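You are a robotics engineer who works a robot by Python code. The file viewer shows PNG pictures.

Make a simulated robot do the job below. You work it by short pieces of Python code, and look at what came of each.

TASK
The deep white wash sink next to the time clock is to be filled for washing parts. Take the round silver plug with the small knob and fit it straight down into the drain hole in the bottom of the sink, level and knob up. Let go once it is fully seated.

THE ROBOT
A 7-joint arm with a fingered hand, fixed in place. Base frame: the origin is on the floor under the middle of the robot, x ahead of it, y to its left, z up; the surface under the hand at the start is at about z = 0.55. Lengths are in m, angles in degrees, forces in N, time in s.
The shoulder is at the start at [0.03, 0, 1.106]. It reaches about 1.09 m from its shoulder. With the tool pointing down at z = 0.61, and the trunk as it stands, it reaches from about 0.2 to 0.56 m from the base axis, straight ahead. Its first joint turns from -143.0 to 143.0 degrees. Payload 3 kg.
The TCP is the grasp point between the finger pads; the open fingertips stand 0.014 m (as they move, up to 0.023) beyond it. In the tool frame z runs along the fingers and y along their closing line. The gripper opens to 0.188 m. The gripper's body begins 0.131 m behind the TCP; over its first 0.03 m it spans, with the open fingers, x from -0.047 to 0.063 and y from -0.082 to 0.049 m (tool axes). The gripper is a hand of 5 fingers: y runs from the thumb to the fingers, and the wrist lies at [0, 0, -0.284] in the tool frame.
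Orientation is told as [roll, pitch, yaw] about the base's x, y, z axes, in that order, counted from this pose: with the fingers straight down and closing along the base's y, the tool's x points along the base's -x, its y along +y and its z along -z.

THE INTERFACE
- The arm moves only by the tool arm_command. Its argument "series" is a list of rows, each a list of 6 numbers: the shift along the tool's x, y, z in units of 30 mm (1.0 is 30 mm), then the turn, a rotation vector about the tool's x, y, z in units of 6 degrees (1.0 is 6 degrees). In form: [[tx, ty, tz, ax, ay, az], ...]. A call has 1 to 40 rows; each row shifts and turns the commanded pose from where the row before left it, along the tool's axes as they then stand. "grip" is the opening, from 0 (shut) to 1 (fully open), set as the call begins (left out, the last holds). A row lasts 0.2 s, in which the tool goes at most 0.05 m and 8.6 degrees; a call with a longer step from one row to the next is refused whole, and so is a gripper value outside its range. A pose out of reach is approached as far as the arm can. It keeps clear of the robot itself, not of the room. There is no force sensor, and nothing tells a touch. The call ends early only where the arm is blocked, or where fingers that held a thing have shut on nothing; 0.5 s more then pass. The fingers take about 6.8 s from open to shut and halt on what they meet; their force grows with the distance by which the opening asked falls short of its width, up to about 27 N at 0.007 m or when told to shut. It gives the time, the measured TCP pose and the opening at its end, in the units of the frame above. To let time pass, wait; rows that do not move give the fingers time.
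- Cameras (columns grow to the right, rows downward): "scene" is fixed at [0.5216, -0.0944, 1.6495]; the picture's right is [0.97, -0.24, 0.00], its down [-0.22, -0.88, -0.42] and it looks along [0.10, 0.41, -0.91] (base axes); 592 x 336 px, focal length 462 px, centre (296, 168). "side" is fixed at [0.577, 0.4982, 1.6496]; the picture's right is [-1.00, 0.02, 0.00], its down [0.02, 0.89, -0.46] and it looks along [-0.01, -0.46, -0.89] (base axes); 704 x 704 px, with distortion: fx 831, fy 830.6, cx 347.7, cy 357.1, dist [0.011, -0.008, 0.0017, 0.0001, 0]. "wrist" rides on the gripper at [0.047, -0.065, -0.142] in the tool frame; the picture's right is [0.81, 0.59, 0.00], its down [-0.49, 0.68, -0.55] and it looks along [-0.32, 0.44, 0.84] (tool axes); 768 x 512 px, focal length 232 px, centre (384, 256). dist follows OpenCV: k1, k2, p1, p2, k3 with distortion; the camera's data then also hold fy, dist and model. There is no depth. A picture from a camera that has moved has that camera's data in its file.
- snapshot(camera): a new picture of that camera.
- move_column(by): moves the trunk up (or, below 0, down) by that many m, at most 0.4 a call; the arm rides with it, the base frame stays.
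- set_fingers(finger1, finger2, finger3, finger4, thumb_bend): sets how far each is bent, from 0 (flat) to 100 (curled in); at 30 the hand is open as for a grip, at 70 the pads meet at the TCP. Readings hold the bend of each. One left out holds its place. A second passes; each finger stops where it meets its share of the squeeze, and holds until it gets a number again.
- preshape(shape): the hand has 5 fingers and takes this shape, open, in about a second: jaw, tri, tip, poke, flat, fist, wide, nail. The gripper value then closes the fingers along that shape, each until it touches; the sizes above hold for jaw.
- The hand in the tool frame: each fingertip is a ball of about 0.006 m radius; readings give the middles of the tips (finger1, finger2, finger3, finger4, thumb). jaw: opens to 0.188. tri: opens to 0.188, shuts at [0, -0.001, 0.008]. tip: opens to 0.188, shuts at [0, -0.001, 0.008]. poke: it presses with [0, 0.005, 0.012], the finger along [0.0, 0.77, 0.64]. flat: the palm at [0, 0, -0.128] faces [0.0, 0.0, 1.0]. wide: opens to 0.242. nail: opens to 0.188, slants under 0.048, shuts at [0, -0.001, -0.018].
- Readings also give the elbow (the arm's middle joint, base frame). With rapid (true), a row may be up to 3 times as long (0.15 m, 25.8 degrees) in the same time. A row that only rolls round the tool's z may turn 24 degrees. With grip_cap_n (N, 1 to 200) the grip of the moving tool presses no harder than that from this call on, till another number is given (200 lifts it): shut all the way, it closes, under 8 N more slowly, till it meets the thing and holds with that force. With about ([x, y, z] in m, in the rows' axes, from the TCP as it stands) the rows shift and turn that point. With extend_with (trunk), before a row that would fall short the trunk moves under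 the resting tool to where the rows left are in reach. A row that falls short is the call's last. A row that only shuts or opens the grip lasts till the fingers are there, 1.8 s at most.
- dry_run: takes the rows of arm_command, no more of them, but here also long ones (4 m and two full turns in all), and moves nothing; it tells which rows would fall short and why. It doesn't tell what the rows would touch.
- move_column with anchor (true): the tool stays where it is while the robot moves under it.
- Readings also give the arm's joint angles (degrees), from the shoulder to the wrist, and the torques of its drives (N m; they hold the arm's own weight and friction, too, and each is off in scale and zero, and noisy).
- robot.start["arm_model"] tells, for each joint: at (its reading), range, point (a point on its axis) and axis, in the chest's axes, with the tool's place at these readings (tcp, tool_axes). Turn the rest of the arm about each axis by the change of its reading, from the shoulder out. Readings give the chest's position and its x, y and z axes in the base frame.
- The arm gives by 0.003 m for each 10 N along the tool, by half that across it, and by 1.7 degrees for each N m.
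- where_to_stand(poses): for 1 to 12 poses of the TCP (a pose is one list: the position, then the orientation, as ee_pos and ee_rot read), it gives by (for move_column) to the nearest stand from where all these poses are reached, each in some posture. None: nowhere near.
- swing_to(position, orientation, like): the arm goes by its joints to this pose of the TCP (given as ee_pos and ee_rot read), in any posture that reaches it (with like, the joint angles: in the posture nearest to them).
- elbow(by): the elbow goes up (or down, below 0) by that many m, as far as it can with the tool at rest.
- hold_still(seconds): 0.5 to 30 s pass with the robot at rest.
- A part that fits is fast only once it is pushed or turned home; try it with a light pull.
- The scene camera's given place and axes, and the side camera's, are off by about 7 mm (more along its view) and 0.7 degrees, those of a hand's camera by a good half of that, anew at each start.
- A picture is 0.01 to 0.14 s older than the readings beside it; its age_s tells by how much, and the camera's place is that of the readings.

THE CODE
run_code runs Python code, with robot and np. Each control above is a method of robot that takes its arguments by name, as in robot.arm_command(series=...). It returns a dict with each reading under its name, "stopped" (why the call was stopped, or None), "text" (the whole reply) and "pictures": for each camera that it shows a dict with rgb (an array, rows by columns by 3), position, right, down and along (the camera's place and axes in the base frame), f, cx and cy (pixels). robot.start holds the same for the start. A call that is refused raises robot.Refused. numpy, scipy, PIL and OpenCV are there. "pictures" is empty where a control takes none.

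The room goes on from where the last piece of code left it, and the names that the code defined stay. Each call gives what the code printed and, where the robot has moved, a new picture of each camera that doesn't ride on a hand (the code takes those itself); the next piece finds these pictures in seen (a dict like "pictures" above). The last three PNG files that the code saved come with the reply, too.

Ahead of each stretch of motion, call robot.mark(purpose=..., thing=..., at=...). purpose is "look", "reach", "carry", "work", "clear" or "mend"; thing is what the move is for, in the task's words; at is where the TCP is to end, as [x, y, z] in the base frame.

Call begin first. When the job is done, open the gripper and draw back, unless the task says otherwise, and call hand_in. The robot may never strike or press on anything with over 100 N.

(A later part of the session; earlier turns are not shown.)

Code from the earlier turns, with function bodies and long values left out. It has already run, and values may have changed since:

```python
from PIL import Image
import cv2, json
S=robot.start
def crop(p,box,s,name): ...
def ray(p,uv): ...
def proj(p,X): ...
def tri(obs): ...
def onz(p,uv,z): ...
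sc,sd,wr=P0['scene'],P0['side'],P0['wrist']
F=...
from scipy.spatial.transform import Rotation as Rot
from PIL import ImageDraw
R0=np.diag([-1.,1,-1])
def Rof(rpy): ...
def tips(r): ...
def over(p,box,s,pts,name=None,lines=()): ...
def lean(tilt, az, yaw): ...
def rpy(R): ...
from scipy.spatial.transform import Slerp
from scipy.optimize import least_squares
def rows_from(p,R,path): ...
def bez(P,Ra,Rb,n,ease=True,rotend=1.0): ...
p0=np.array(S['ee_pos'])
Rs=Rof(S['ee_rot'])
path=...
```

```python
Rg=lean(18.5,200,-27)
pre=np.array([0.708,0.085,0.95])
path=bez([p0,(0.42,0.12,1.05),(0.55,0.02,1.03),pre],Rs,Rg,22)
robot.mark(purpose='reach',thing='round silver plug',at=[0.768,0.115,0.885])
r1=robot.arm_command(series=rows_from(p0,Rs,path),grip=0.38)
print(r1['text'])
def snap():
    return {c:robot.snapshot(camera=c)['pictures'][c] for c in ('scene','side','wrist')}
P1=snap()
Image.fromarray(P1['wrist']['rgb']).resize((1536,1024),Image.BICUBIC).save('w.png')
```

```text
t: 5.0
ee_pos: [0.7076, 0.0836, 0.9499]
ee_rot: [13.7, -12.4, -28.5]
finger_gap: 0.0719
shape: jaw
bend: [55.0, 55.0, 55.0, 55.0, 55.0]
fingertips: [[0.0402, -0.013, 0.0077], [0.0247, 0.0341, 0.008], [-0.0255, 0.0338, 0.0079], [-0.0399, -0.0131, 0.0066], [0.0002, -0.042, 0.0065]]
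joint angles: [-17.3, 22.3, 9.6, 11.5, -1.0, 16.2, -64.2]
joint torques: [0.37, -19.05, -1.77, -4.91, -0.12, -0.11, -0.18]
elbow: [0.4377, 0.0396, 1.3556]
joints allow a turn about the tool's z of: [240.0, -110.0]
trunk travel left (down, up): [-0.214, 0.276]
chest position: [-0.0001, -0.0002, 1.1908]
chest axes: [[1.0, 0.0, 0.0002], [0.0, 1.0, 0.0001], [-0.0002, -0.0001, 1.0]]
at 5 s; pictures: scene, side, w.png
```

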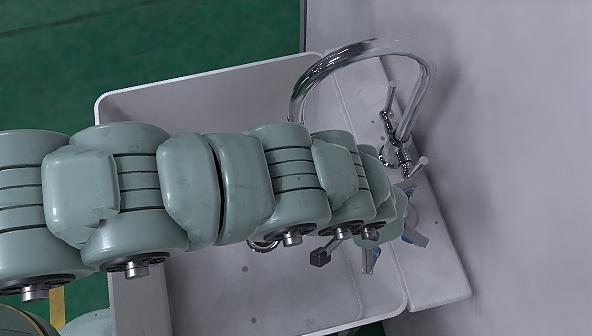

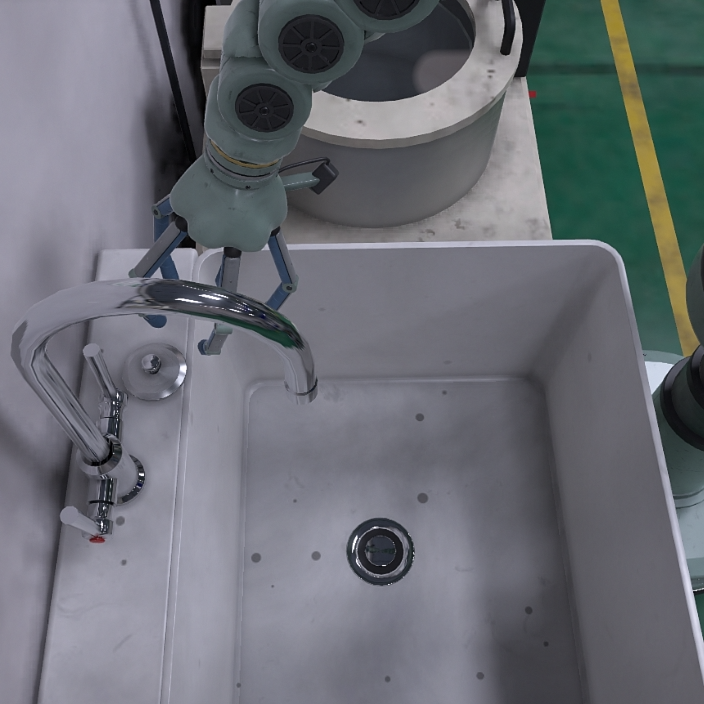

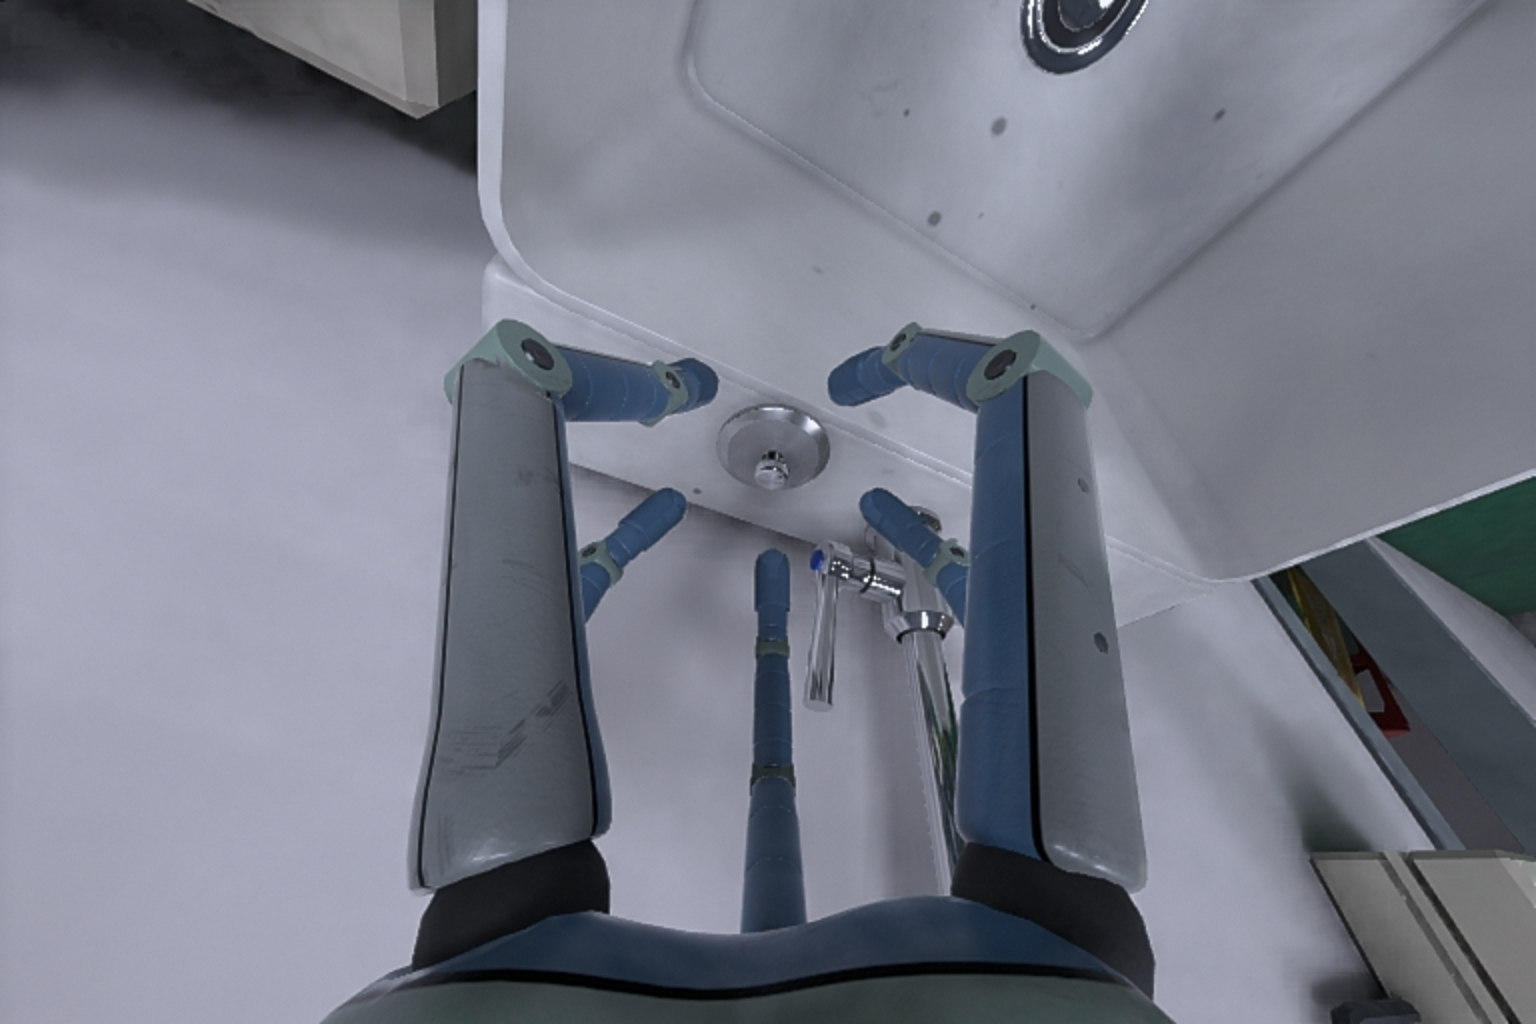

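```python
w1=P1['wrist']
def blob(p,uv,r=5):
    g=p['rgb'].astype(float).mean(2); g=cv2.GaussianBlur(g,(0,0),0.6)
    u,v=uv
    for _ in range(3):
        i,j=int(v),int(u); a=g[i-r:i+r+1,j-r:j+r+1]
        bg=np.median(np.r_[a[0],a[-1],a[:,0],a[:,-1]]); d=bg-a; d=np.clip(d-0.35*d.max(),0,None)
        yy,xx=np.mgrid[i-r:i+r+1,j-r:j+r+1]
        u,v=(d*xx).sum()/d.sum()+.5,(d*yy).sum()/d.sum()+.5
    return (round(u,2),round(v,2))
V={'sc':sc,'sd':sd,'w0':wr,'w1':w1}
spots={
's1':{'sc':(245.3,269),'sd':(422.8,498.3),'w0':(309,89.3)},
's2':{'sc':(297,225.5),'sd':(316,556),'w0':(291.2,157.2),'w1':(499.5,63)},
's3':{'sc':(327.3,217.7),'sd':(256,558),'w0':(272.3,175),'w1':(467.3,109)},
's4':{'sc':(254,320),'sd':(419.5,417.5),'w0':(268.7,31.7)},
's5':{'sc':(206.5,187.5),'sd':(480,676),'w0':(386,159)},
's6':{'sc':(249.5,175),'sd':(388,679),'w0':(353.6,184.7),'w1':(609.5,57.5)},
's7':{'sc':(436.5,222.5),'w0':(59.3,200),'w1':(348.5,245.5)},
's8':{'sc':(382.5,138.2),'sd':(120.3,521),'w0':(185.3,265.7)},
's9':{'sc':(317.7,161),'sd':(238.5,685.5),'w0':(309,220.3),'w1':(516.5,153.3)},
's10':{'sc':(315.5,251.7),'sd':(295,501),'w1':(453.3,56.3)},
's11':{'sc':(183,222),'sd':(528.5,610),'w0':(390.7,113.7)},
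}
OBS={}
for k,o in spots.items():
    OBS[k]={c:blob(V[c],uv,(8 if k not in('s9','s10') else 4) if c=='sd' else (5 if k not in('s9','s7','s8') else 3)) for c,uv in o.items()}; print(k,OBS[k])
over(w1,(346,190,426,260),12,[],'a.png')
over(w1,(250,140,520,400),4,tips(r1),'b.png')
over(P1['side'],(110,170,330,370),5,tips(r1),'c.png')
```

```text
s1 {'sc': (np.float64(245.07), np.float64(269.22)), 'sd': (np.float64(422.67), np.float64(497.98)), 'w0': (np.float64(309.08), np.float64(89.47))}
s2 {'sc': (np.float64(296.81), np.float64(225.3)), 'sd': (np.float64(316.03), np.float64(555.91)), 'w0': (np.float64(291.3), np.float64(157.18)), 'w1': (np.float64(499.41), np.float64(63.45))}
s3 {'sc': (np.float64(327.37), np.float64(217.69)), 'sd': (np.float64(256.09), np.float64(557.9)), 'w0': (np.float64(264.12), np.float64(178.09)), 'w1': (np.float64(467.19), np.float64(109.51))}
s4 {'sc': (np.float64(253.74), np.float64(320.21)), 'sd': (np.float64(419.96), np.float64(417.5)), 'w0': (np.float64(269.0), np.float64(31.87))}
s5 {'sc': (np.float64(205.76), np.float64(188.2)), 'sd': (np.float64(480.92), np.float64(675.69)), 'w0': (np.float64(388.41), np.float64(156.73))}
s6 {'sc': (np.float64(249.71), np.float64(177.86)), 'sd': (np.float64(387.55), np.float64(679.11)), 'w0': (np.float64(353.6), np.float64(184.83)), 'w1': (np.float64(609.73), np.float64(57.55))}
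s7 {'sc': (np.float64(436.43), np.float64(222.55)), 'w0': (np.float64(59.38), np.float64(200.26)), 'w1': (np.float64(348.61), np.float64(245.73))}
s8 {'sc': (np.float64(382.66), np.float64(138.41)), 'sd': (np.float64(111.59), np.float64(523.93)), 'w0': (np.float64(185.36), np.float64(265.6))}
s9 {'sc': (np.float64(317.79), np.float64(161.24)), 'sd': (np.float64(238.87), np.float64(685.25)), 'w0': (np.float64(308.86), np.float64(220.51)), 'w1': (np.float64(516.55), np.float64(153.42))}
s10 {'sc': (np.float64(315.44), np.float64(251.74)), 'sd': (np.float64(295.06), np.float64(500.96)), 'w1': (np.float64(453.31), np.float64(56.41))}
s11 {'sc': (np.float64(183.08), np.float64(222.24)), 'sd': (np.float64(528.86), np.float64(610.47)), 'w0': (np.float64(391.13), np.float64(113.87))}
at 5 s; pictures: a.png, b.png, c.png
```

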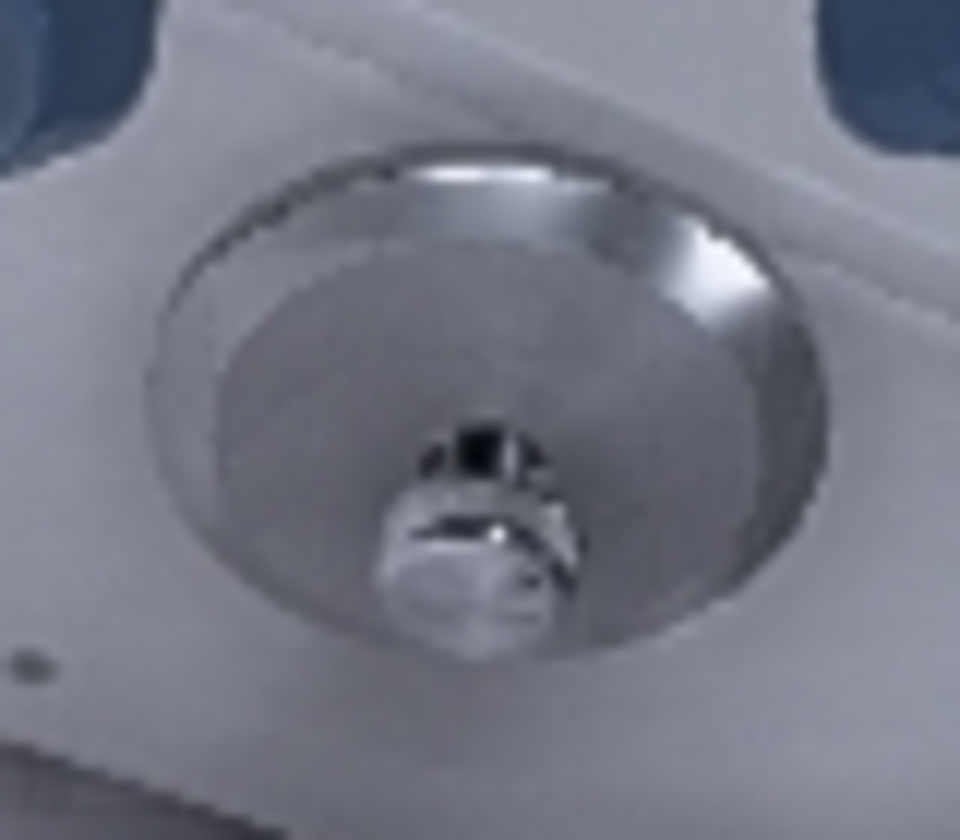

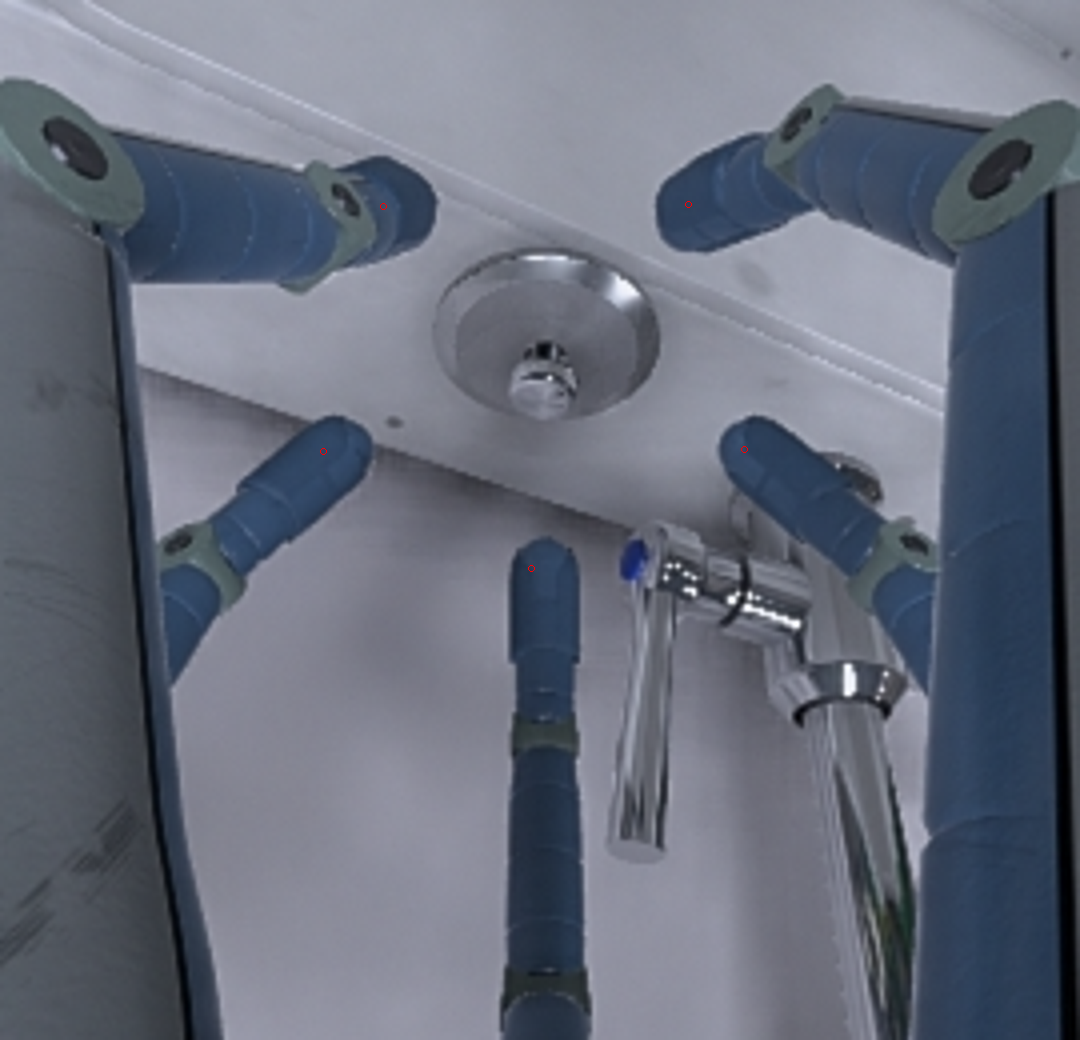

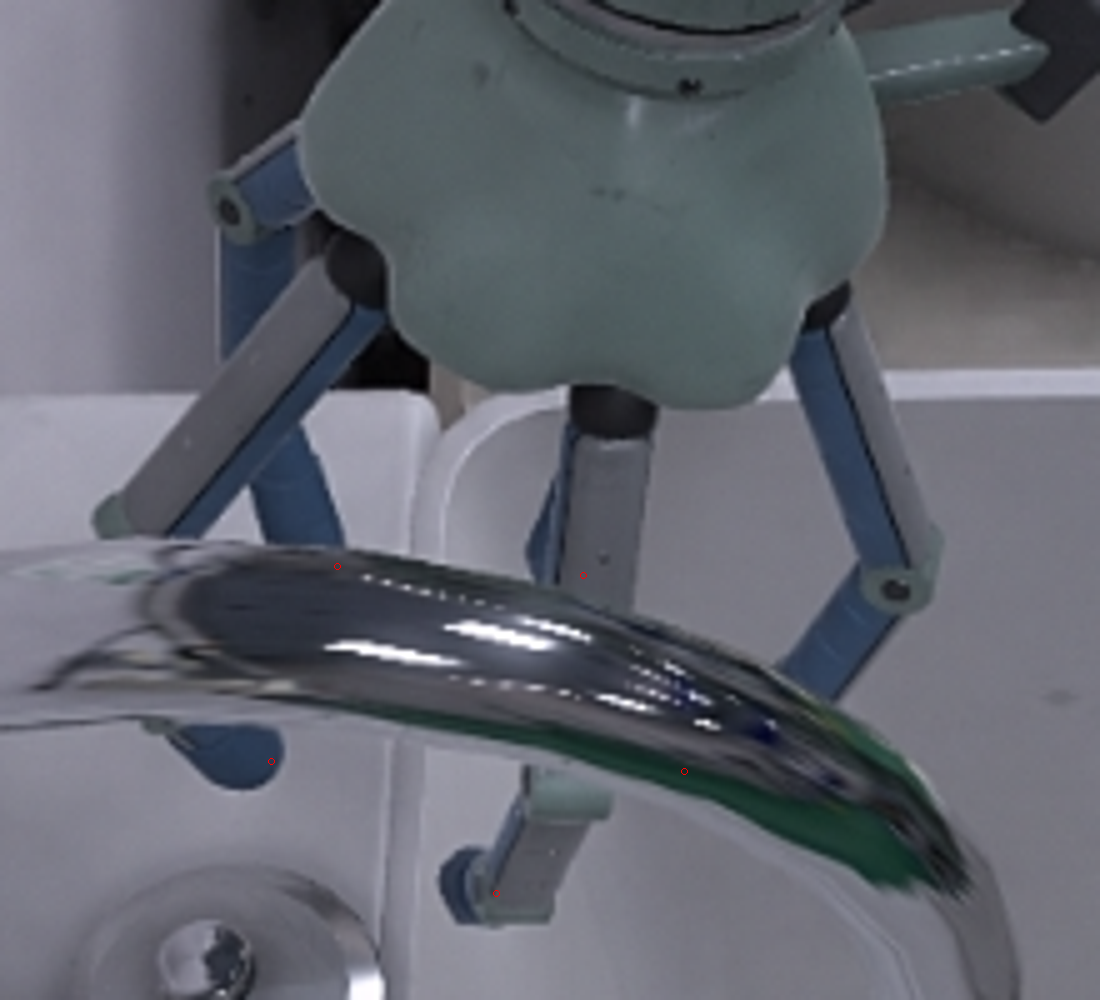

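```python
OBS['s3']['w0']=(272.3,175.2); OBS['s8']['sd']=(120.3,521); del OBS['s5']['w0']; del OBS['s6']['sc']
def c(box,s,x,y): return (box[0]+x/s,box[1]+y/s)
OBS['drain']=dict(zip(('sc','sd','w0'),F['drain']))
OBS['knob']=dict(zip(('sc','sd','w0'),F['knob'])); OBS['knob']['w1']=c((346,190),12,475,595)
OBS['disc']=dict(zip(('sc','sd','w0'),F['plugdisc'])); OBS['disc']['w1']=c((346,190),12,487,425)
OBS['lever']={'sc':c((260,10),4,653,601),'sd':c((0,230),3,273,360),'w1':c((250,140),4,637,851),'w0':c((0,0),3,14,805)}
OBS['cap']={'sc':c((260,10),4,604,681),'w1':c((250,140),4,634,560),'w0':c((0,0),3,252,706)}
V['sd1']=P1['side']
KN=[] # known points: view, X, uv, sigma
T0,T1=tips(S),tips(r1)
for i,xy in enumerate([(697,207),(752,447),(545,566),(340,449),(397,205)]): KN.append(('w1',T1[i],c((250,140),4,*xy),1.2))
for i,xy in ((0,(943,110)),(2,(617,775)),(4,(300,110))): KN.append(('w0',T0[i],c((180,70),3,*xy),1.5))
for i,xy in ((0,(276,584)),(4,(622,716)),(3,(912,450)),(2,(748,190))): KN.append(('sc',T0[i],c((20,0),5,*xy),1.2))
for i,xy in ((4,(515,195)),(3,(108,515)),(2,(355,1088))): KN.append(('sd',T0[i],c((440,360),3.5,*xy),2))
for i,xy in ((2,(250,752)),(1,(474,884))): KN.append(('sd',T1[i],c((110,170),5,*xy),1.5))
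def adj(p,d):
    M=np.array([p['right'],p['down'],p['along']]).T
    M2=M@Rot.from_rotvec(d[3:6]).as_matrix()
    q=dict(p); q['position']=np.array(p['position'])+M@d[:3]; q['right'],q['down'],q['along']=M2.T
    return q
SIG={'disc':2.0,'knob':0.7,'lever':1.2,'cap':1.2}
def BA():
    global CAL,PT,VA
    names=list(OBS); wv=[k for k in V if k[0]=='w']
    X0=np.array([tri([(V[k],uv) for k,uv in OBS[n].items()])[0] for n in names])
    def cams(x):
        o={'sc':adj(sc,x[:6]),'sd':adj(sd,x[6:12])}
        for i,k in enumerate(wv): o[k]=adj(V[k],x[12:18]+x[18+6*i:24+6*i])
        return o
    n0=18+6*len(wv)
    pri=np.r_[[.005,.005,.008]+[.008]*3,[.005,.005,.008]+[.008]*3,[.003,.003,.004]+[.005]*3,([.0004]*3+[.0012]*3)*len(wv)]
    def f(x):
        C=cams(x); X=x[n0:].reshape(-1,3); r=[x[:n0]/pri]
        for n,Xi in zip(names,X):
            for k,uv in OBS[n].items(): r.append((proj(C[k],Xi)-uv)/SIG.get(n,0.3))
        for k,Xi,uv,s in KN: r.append((proj(C[k],Xi)-uv)/s)
        return np.concatenate(r)
    s=least_squares(f,np.r_[np.zeros(n0),X0.ravel()],loss='soft_l1',x_scale=0.005)
    cov=np.linalg.inv(s.jac.T@s.jac); sg=np.sqrt(np.diag(cov))
    CAL={'scene':s.x[:6],'side':s.x[6:12],'wrist':s.x[12:18]}; VA=cams(s.x); PT=dict(zip(names,s.x[n0:].reshape(-1,3)))
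    print(s.cost,s.x[:n0].reshape(-1,6).round(4))
    for i,n in enumerate(names): print(n,PT[n].round(4),sg[n0+3*i:n0+3*i+3].round(4),{k:(proj(VA[k],PT[n])-uv).round(1).tolist() for k,uv in OBS[n].items()})
    print([(k,(proj(VA[k],X)-uv).round(1).tolist()) for k,X,uv,_ in KN])
BA()
```

```text
17.312183805532765 [[-0.001   0.0004 -0.0085 -0.0082  0.0062  0.0026]
 [ 0.0021  0.0017 -0.0048 -0.0026  0.0035  0.005 ]
 [-0.001   0.001  -0.0035  0.0013 -0.0067 -0.0007]
 [-0.0001  0.      0.0001 -0.0004 -0.0013  0.0002]
 [ 0.     -0.     -0.0001  0.0005  0.0008 -0.0003]]
s1 [0.4629 0.1583 0.5461] [0.0012 0.0013 0.0028] {'sc': [0.1, -0.0], 'sd': [0.0, -0.0], 'w0': [0.1, -0.0]}
s2 [0.61   0.2347 0.5468] [0.0014 0.0012 0.0022] {'sc': [-0.0, -0.1], 'sd': [0.0, -0.0], 'w0': [0.1, 0.0], 'w1': [-0.1, -0.0]}
s3 [0.6895 0.2353 0.5463] [0.0015 0.0012 0.0022] {'sc': [0.0, 0.0], 'sd': [0.1, -0.0], 'w0': [0.0, 0.1], 'w1': [-0.0, 0.0]}
s4 [0.4591 0.0387 0.5461] [0.0012 0.0013 0.0029] {'sc': [0.1, -0.0], 'sd': [0.0, -0.1], 'w0': [0.1, 0.0]}
s5 [0.4052 0.3883 0.5459] [0.0014 0.0015 0.0031] {'sc': [-0.1, 0.0], 'sd': [-0.1, 0.0]}
s6 [0.5221 0.3898 0.5466] [0.0015 0.0014 0.0022] {'sd': [-0.2, 0.0], 'w0': [0.0, -0.1], 'w1': [0.1, -0.1]}
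s7 [0.8307 0.0855 0.8582] [0.0013 0.0007 0.0013] {'sc': [0.1, -0.0], 'w0': [-0.0, -0.1], 'w1': [0.1, 0.0]}
s8 [0.7902 0.2717 0.859 ] [0.001  0.0008 0.0013] {'sc': [-0.1, 0.1], 'sd': [0.0, 0.1], 'w0': [-0.2, -0.0]}
s9 [0.7067 0.3925 0.5467] [0.0017 0.0014 0.0022] {'sc': [-0.1, 0.1], 'sd': [-0.1, -0.0], 'w0': [0.1, -0.0], 'w1': [0.0, 0.0]}
s10 [0.6382 0.1588 0.5466] [0.0014 0.0012 0.0024] {'sc': [0.1, -0.1], 'sd': [0.1, 0.0], 'w1': [-0.1, -0.0]}
s11 [0.3357 0.3111 0.5464] [0.0013 0.0014 0.0031] {'sc': [0.1, -0.1], 'sd': [0.0, 0.0], 'w0': [-0.0, -0.2]}
drain [0.5235 0.2302 0.5433] [0.0013 0.0014 0.0032] {'sc': [-0.0, 0.3], 'sd': [0.1, 0.0], 'w0': [-0.2, 0.7]}
knob [0.7698 0.1117 0.8837] [0.0012 0.0008 0.0014] {'sc': [-0.7, 0.0], 'sd': [-0.6, 0.4], 'w0': [-0.7, -0.0], 'w1': [0.2, -0.5]}
disc [0.7697 0.1116 0.8616] [0.0021 0.0015 0.0027] {'sc': [-0.4, 0.4], 'sd': [-0.1, -0.3], 'w0': [0.2, 0.7], 'w1': [-0.1, -0.0]}
lever [0.7952 0.1546 0.9941] [0.0012 0.001  0.0012] {'sc': [0.6, 0.9], 'sd': [0.4, 0.5], 'w1': [-0.1, 0.7], 'w0': [0.2, -0.1]}
cap [0.7949 0.1562 0.9098] [0.002  0.0012 0.0018] {'sc': [0.1, 0.6], 'w1': [0.2, 0.1], 'w0': [0.1, 0.2]}
[('w1', [-0.1, -0.0]), ('w1', [-0.1, 0.0]), ('w1', [-1.0, -0.5]), ('w1', [-0.3, -0.1]), ('w1', [0.5, 1.0]), ('w0', [-1.0, 0.3]), ('w0', [0.4, -1.8]), ('w0', [2.8, 1.1]), ('sc', [0.1, -1.3]), ('sc', [-0.1, -1.5]), ('sc', [-0.7, -0.0]), ('sc', [-1.0, -0.0]), ('sd', [0.4, 0.6]), ('sd', [1.7, -1.1]), ('sd', [0.0, -4.4]), ('sd', [-0.0, -0.9]), ('sd', [0.2, -1.3])]
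at 5 s; pictures: none, as the robot has not moved
```

```python
def circ(C,r,R=np.eye(3),n=60):
    a=np.linspace(0,2*np.pi,n); return np.array(C)+(np.c_[np.cos(a),np.sin(a),0*a]*r)@R.T
kx,ky=0.7697,0.1117
prof=[(0.0355,0.860),(0.0275,0.865),(0.0068,0.866),(0.010,0.879),(0.0085,0.884)]
L=[circ((kx,ky,z),r) for r,z in prof]
a=over(VA['w1'],(346,190,426,260),10,[],None,L); b=over(VA['w0'],(50,155,130,225),10,[],None,L); d=over(VA['sd'],(115,337,195,407),10,[],None,L)
b2=over(VA['w0'],(50,155,130,225),10,[],None)
im=Image.new('RGB',(1600,1400)); im.paste(a,(0,0)); im.paste(b,(800,0)); im.paste(d,(0,700)); im.paste(b2,(800,700)); im.save('a.png')
# knuckle of finger1 in the tool frame
R1=Rof(r1['ee_rot']); p1=np.array(r1['ee_pos'])
def inplane(cam,uv,ang,off):
    o,d=ray(cam,uv); o=R1.T@(o-p1); d=R1.T@d
    e=np.array([np.cos(np.radians(ang)),np.sin(np.radians(ang)),0]); n=np.array([-e[1],e[0],0])
    X=o+d*(off-o@n)/(d@n); return round(X@e,4),round(X[2],4)
for off in (0.007,0.008,0.009):
  print(off,inplane(VA['sd'],c((110,170),5,897,590),-18,off),inplane(VA['w1'],c((250,140),4,1002,168),-18,-off),inplane(VA['w1'],c((250,140),4,796,125),-18,-off),
  inplane(VA['w1'],c((250,140),4,75,147),-90,off),inplane(VA['w1'],c((250,140),4,343,198),-90,off),inplane(VA['sd'],c((110,170),5,228,210),198,-off))
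print([onz(VA['w1'],c((250,140),4,*q),0.858).round(3) for q in ((150,368),(620,525))])
print('rim',[onz(VA['sc'],q,0.86).round(3) for q in ((98,110),(112,330),(200,74))],[onz(VA['sd'],q,0.86).round(3) for q in ((400,244),(650,400))])
print('spout',tri([(VA['sc'],(296,127)),(VA['sd'],(303,397))]))
```

```text
0.007 (np.float64(0.0728), np.float64(-0.0701)) (np.float64(0.0712), np.float64(-0.0696)) (np.float64(0.0624), np.float64(-0.0243)) (np.float64(0.0735), np.float64(-0.071)) (np.float64(0.0533), np.float64(-0.0305)) (np.float64(0.0727), np.float64(-0.07))
0.008 (np.float64(0.0726), np.float64(-0.0713)) (np.float64(0.071), np.float64(-0.0714)) (np.float64(0.0625), np.float64(-0.0272)) (np.float64(0.0733), np.float64(-0.0728)) (np.float64(0.0536), np.float64(-0.0333)) (np.float64(0.0718), np.float64(-0.0715))
0.009 (np.float64(0.0725), np.float64(-0.0725)) (np.float64(0.0709), np.float64(-0.0732)) (np.float64(0.0626), np.float64(-0.03)) (np.float64(0.0732), np.float64(-0.0747)) (np.float64(0.0539), np.float64(-0.0361)) (np.float64(0.0709), np.float64(-0.073))
[array([0.844, 0.007, 0.858]), array([0.844, 0.181, 0.858])]
rim [array([0.256, 0.469, 0.86 ]), array([0.248, 0.041, 0.86 ]), array([0.468, 0.507, 0.86 ])] [array([ 0.501, -0.046,  0.86 ]), array([0.251, 0.156, 0.86 ])]
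spout (array([0.6041, 0.2312, 1.0532]), [array([-0.4,  0.1]), array([-0.7, -0.1])])
at 5 s; pictures: a.png
```

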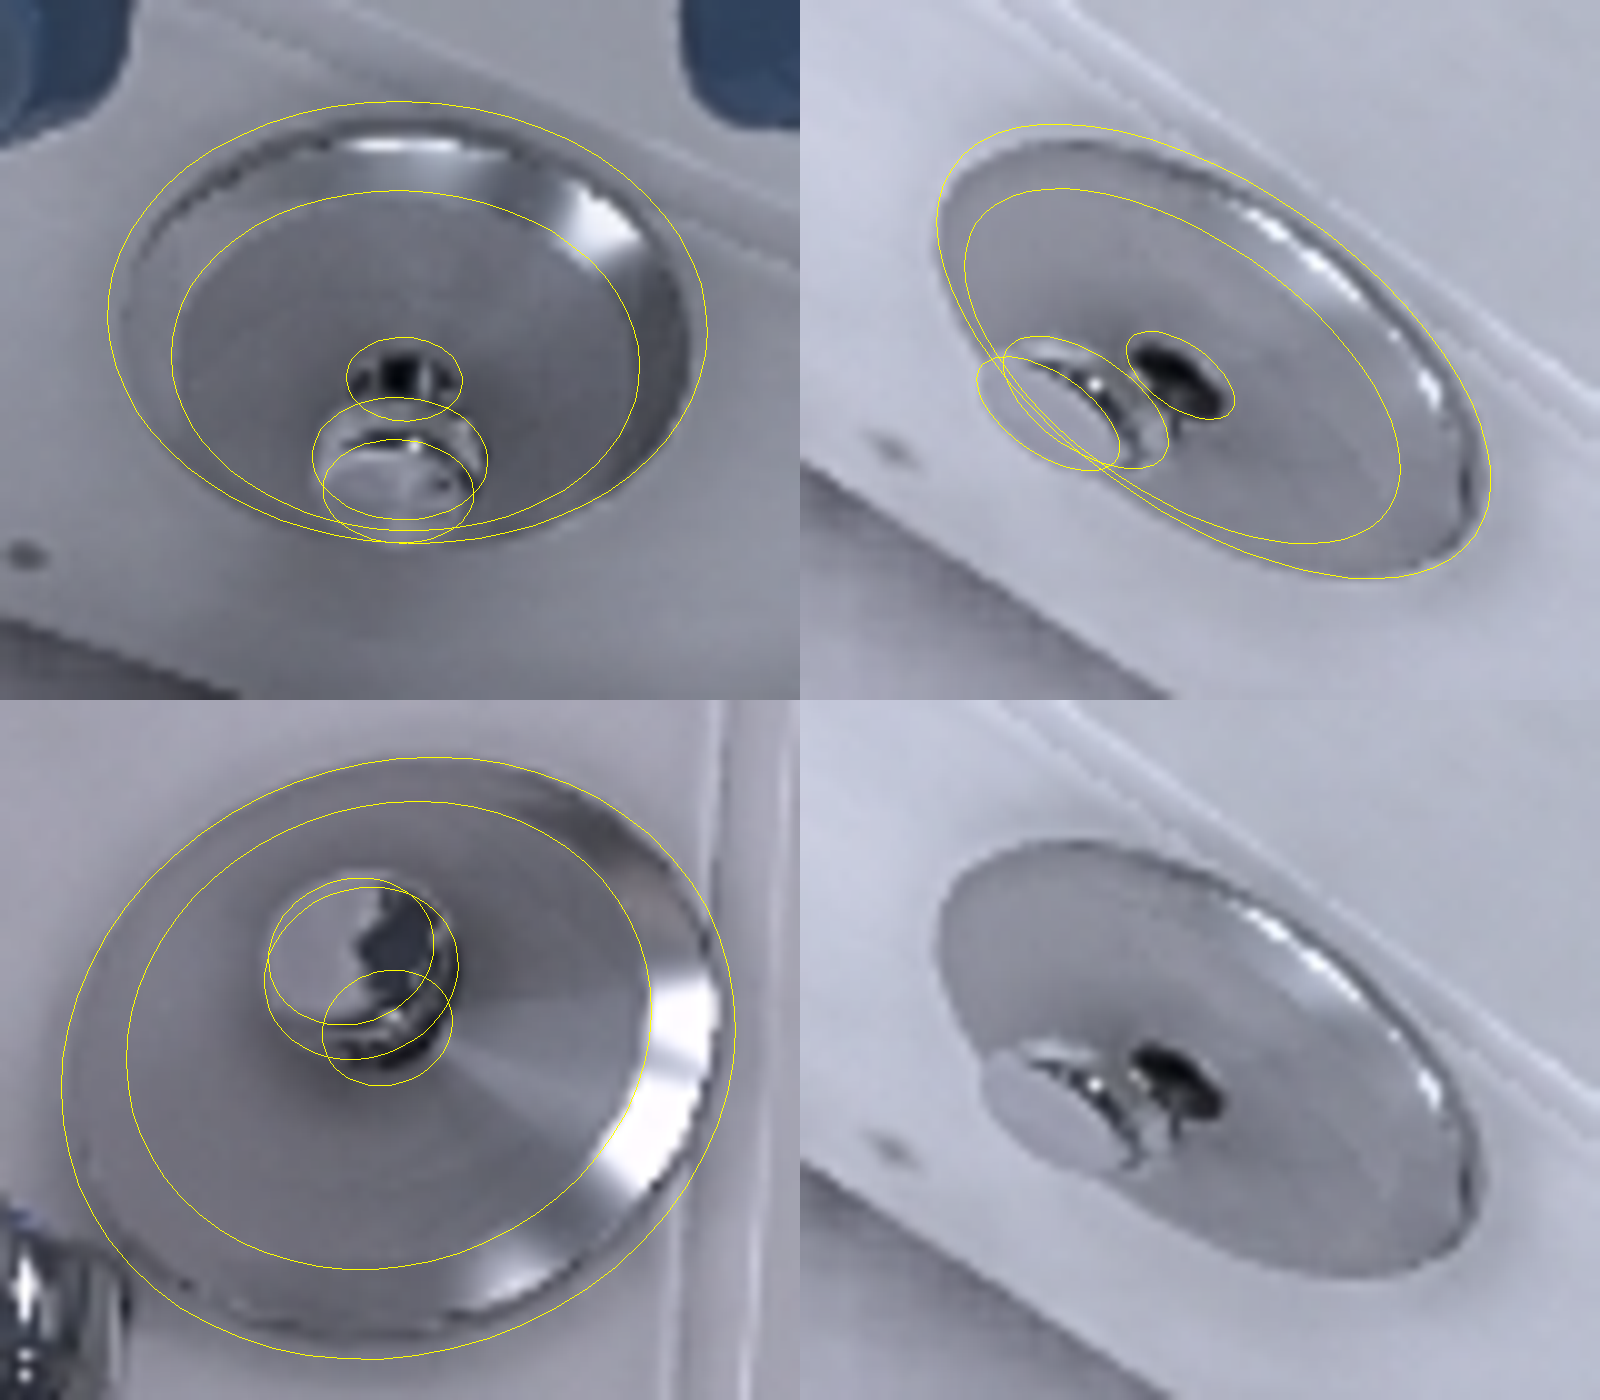

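```python
K=np.array([0.7700,0.1115,0.8795])
Rg2=lean(17.7,198,-35)
g=K-0.0075*Rg2[:,2]
path=bez([p1,(0.745,0.098,0.935),g+[-0.002,-0.001,0.04],g],R1,Rg2,13,rotend=0.6)
rows=rows_from(p1,R1,path)
d=robot.dry_run(series=rows); print(d['text'])
def fingerpts(q,Q,rk=0.068,rd=0.047,rt=0.023):
    o=[]
    for a in (-18,54,126,198,270):
        e=np.array([np.cos(np.radians(a)),np.sin(np.radians(a)),0]); J=[e*r+[0,0,z] for r,z in ((0.036,-0.135),(rk,-0.069),(rd,-0.025),(rt,0.008))]
        for A,B in zip(J,J[1:]): o+=list(np.linspace(A,B,12))
    return q+np.array(o)@Q.T
lev=np.linspace([0.795,0.163,0.91],[0.795,0.155,0.994],20); val=np.linspace([0.795,0.162,0.91],[0.795,0.23,0.91],20)
from scipy.spatial.distance import cdist
print([(round(cdist(fingerpts(q,Q),lev).min()-0.016,3),round(cdist(fingerpts(q,Q),val).min()-0.022,3)) for q,Q in path])
print([q.round(3) for q,Q in path])
if d['text'].startswith('every'):
    robot.mark(purpose='reach',thing='round silver plug',at=g.tolist())
    r2=robot.arm_command(series=rows,grip=0.18); print(r2['text'],g,rpy(Rg2))
    P2=snap(); w2=adj(P2['wrist'],CAL['wrist'])
    prof=[(0.034,0.863),(0.027,0.866),(0.006,0.867),(0.010,0.880),(0.0085,0.885)]
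    L=[circ((K[0],K[1],z),r) for r,z in prof]
    over(w2,(316,170,456,300),7,tips(r2),'a.png',L); over(w2,(256,130,516,390),4,[],'b.png')
    over(adj(P2['side'],CAL['side']),(70,260,260,430),6,tips(r2),'c.png')
    print(tips(r2).round(4))
```

```text
every row is in reach
fingertips at the last pose, as now bent (base frame): [[0.732, 0.125, 0.87], [0.77, 0.154, 0.883], [0.809, 0.125, 0.892], [0.796, 0.079, 0.885], [0.748, 0.078, 0.87]]
[(np.float64(0.056), np.float64(0.077)), (np.float64(0.051), np.float64(0.072)), (np.float64(0.045), np.float64(0.065)), (np.float64(0.039), np.float64(0.058)), (np.float64(0.032), np.float64(0.05)), (np.float64(0.026), np.float64(0.042)), (np.float64(0.022), np.float64(0.033)), (np.float64(0.019), np.float64(0.025)), (np.float64(0.018), np.float64(0.02)), (np.float64(0.017), np.float64(0.016)), (np.float64(0.017), np.float64(0.014)), (np.float64(0.018), np.float64(0.014)), (np.float64(0.018), np.float64(0.014))]
[array([0.711, 0.085, 0.949]), array([0.716, 0.087, 0.947]), array([0.722, 0.089, 0.944]), array([0.729, 0.092, 0.941]), array([0.737, 0.096, 0.937]), array([0.745, 0.099, 0.932]), array([0.753, 0.103, 0.926]), array([0.759, 0.106, 0.919]), array([0.763, 0.108, 0.911]), array([0.766, 0.11 , 0.903]), array([0.767, 0.11 , 0.896]), array([0.768, 0.111, 0.89 ]), array([0.768, 0.111, 0.887])]
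t: 8.0
ee_pos: [0.7699, 0.1125, 0.8877]
ee_rot: [14.4, -10.7, -36.2]
finger_gap: 0.0322
shape: jaw
bend: [63.0, 63.0, 63.0, 63.0, 63.0]
fingertips: [[0.0224, -0.0071, 0.0071], [0.013, 0.0186, 0.0077], [-0.0131, 0.0181, 0.0069], [-0.0218, -0.0067, 0.0081], [-0.0004, -0.0215, 0.0075]]
joint angles: [-13.5, 33.1, 4.5, -2.7, 5.6, 24.8, -51.0]
joint torques: [0.97, -19.79, 0.25, 2.19, 0.02, -1.52, 0.0]
elbow: [0.4755, 0.0633, 1.2223]
joints allow a turn about the tool's z of: [220.0, -120.0]
trunk travel left (down, up): [-0.214, 0.276]
chest position: [0.0009, 0.0005, 1.1875]
chest axes: [[1.0, -0.0001, -0.0001], [0.0001, 1.0, 0.0001], [0.0001, -0.0001, 1.0]] [0.76783136 0.11079536 0.88664496] [ 14.2989401  -10.54289888 -36.32611743]
[[0.7504 0.1204 0.875 ]
 [0.7718 0.1358 0.8825]
 [0.792  0.1202 0.888 ]
 [0.786  0.0952 0.8824]
 [0.7609 0.0956 0.8754]]
at 8 s; pictures: scene, side, a.png, b.png, c.png
```

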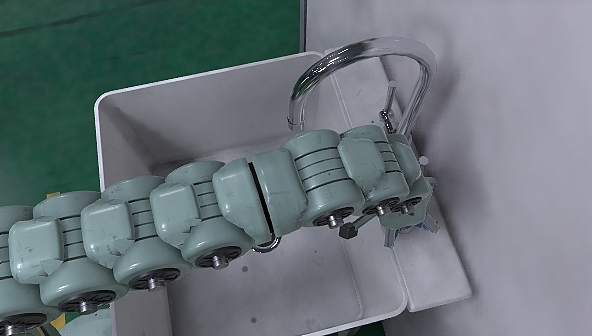

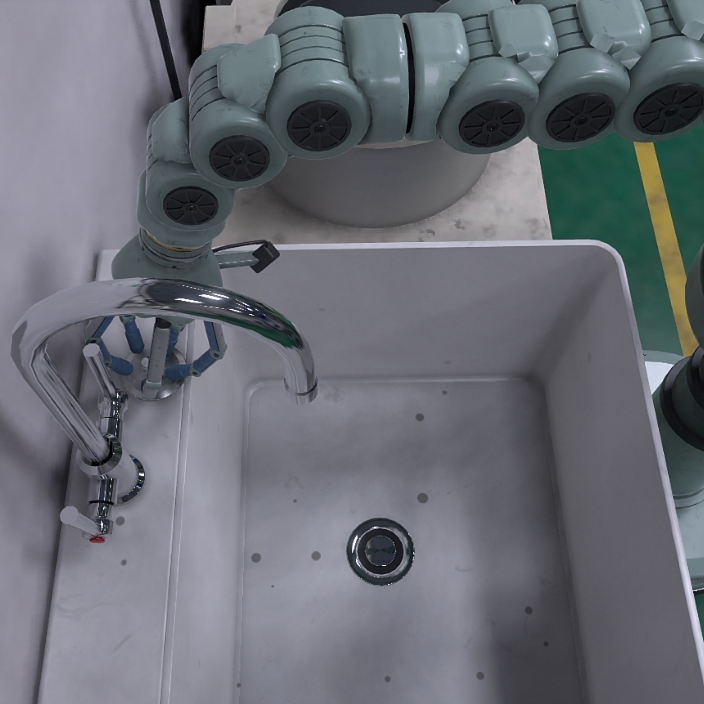

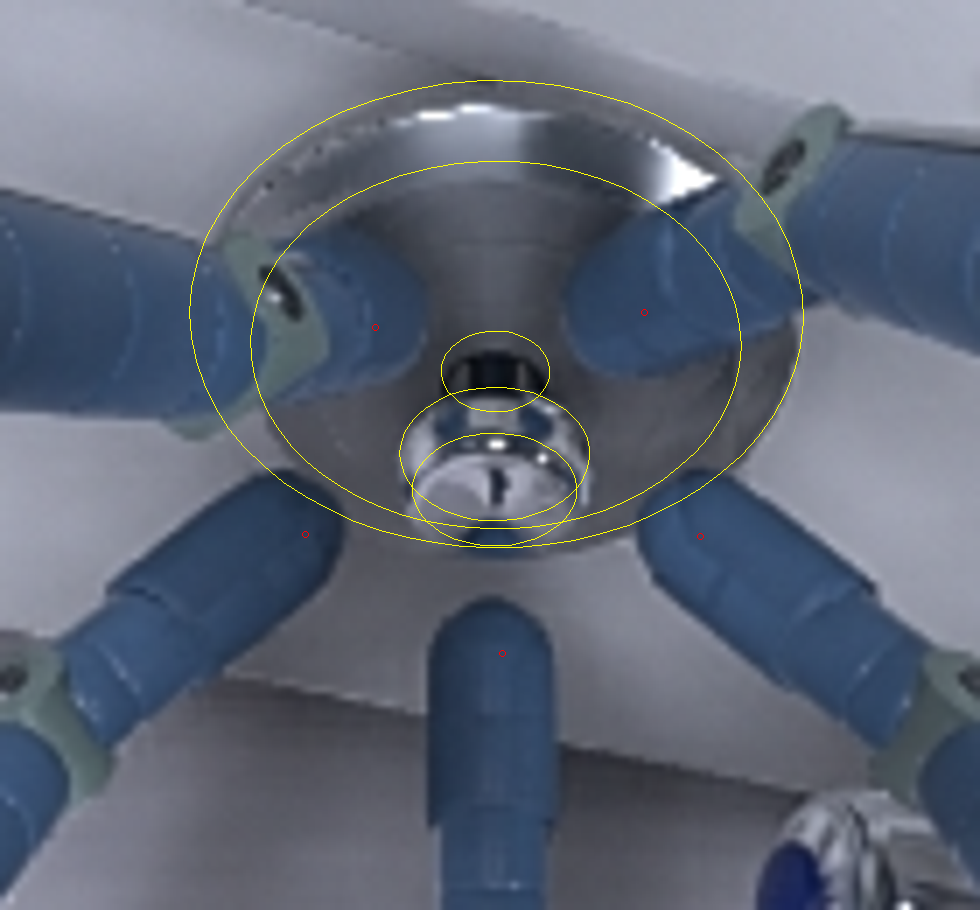

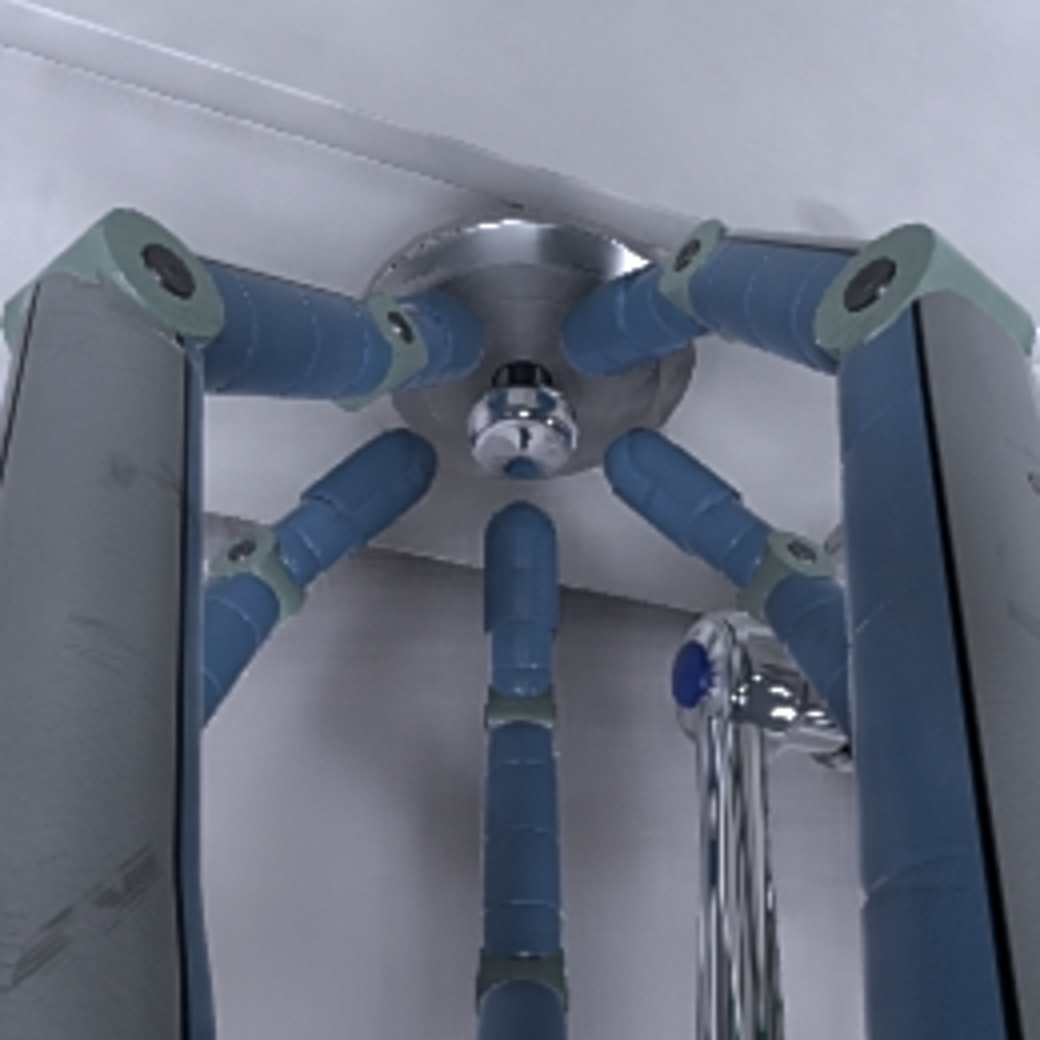

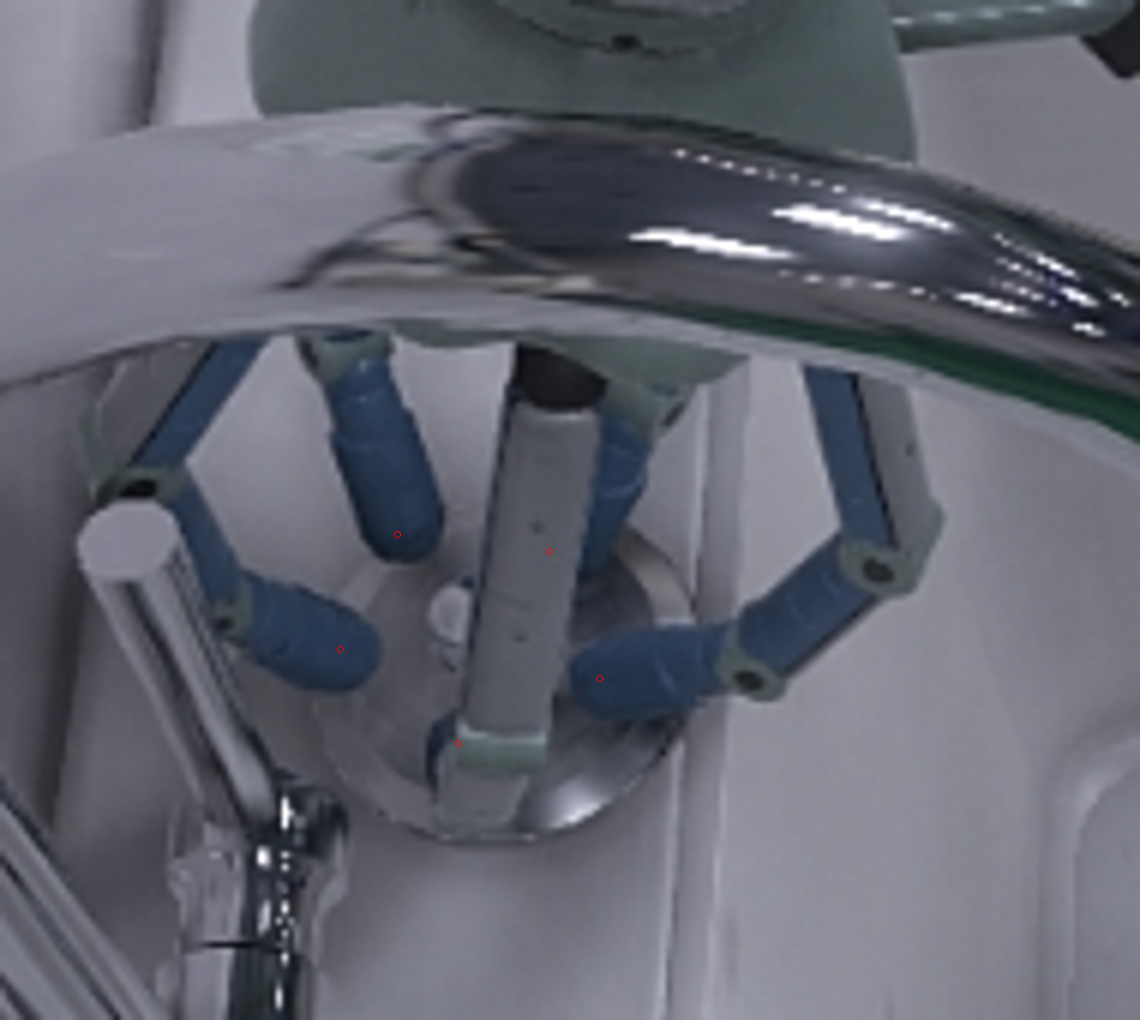

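```python
def camM(p): return np.array([p['right'],p['down'],p['along']]).T
Mt=Rs.T@camM(wr); ct=Rs.T@(wr['position']-p0)
def tool_from_cam(p):
    R=camM(p)@Mt.T; R=Rot.from_matrix(R).as_matrix(); return p['position']-R@ct,R
for p in (w1,P2['wrist'],robot.snapshot(camera='wrist')['pictures']['wrist']):
    q,Q=tool_from_cam(p); print(q.round(4),rpy(Q).round(2))
P2=snap(); w2=adj(P2['wrist'],CAL['wrist'])
prof=[(0.0335,0.8645),(0.0265,0.8685),(0.0058,0.8695),(0.010,0.8815),(0.008,0.8855)]
L=[circ((0.7703,0.1118,z),r) for r,z in prof]
a=over(VA['w1'],(346,190,426,260),10,[],None,L); b=over(VA['w0'],(50,155,130,225),10,[],None,L); d=over(VA['sd'],(115,337,195,407),10,[],None,L)
b2=over(w2,(336,175,436,262),8,[],None,L)
im=Image.new('RGB',(1600,1400)); im.paste(a,(0,0)); im.paste(b,(800,0)); im.paste(d,(0,700)); im.paste(b2,(800,700)); im.save('a.png')
```

```text
[0.7077 0.0836 0.9499] [ 13.64 -12.56 -28.52]
[0.7698 0.1114 0.8868] [ 14.29 -10.82 -36.32]
[0.7698 0.1114 0.8868] [ 14.29 -10.82 -36.32]
at 8 s; pictures: a.png
```

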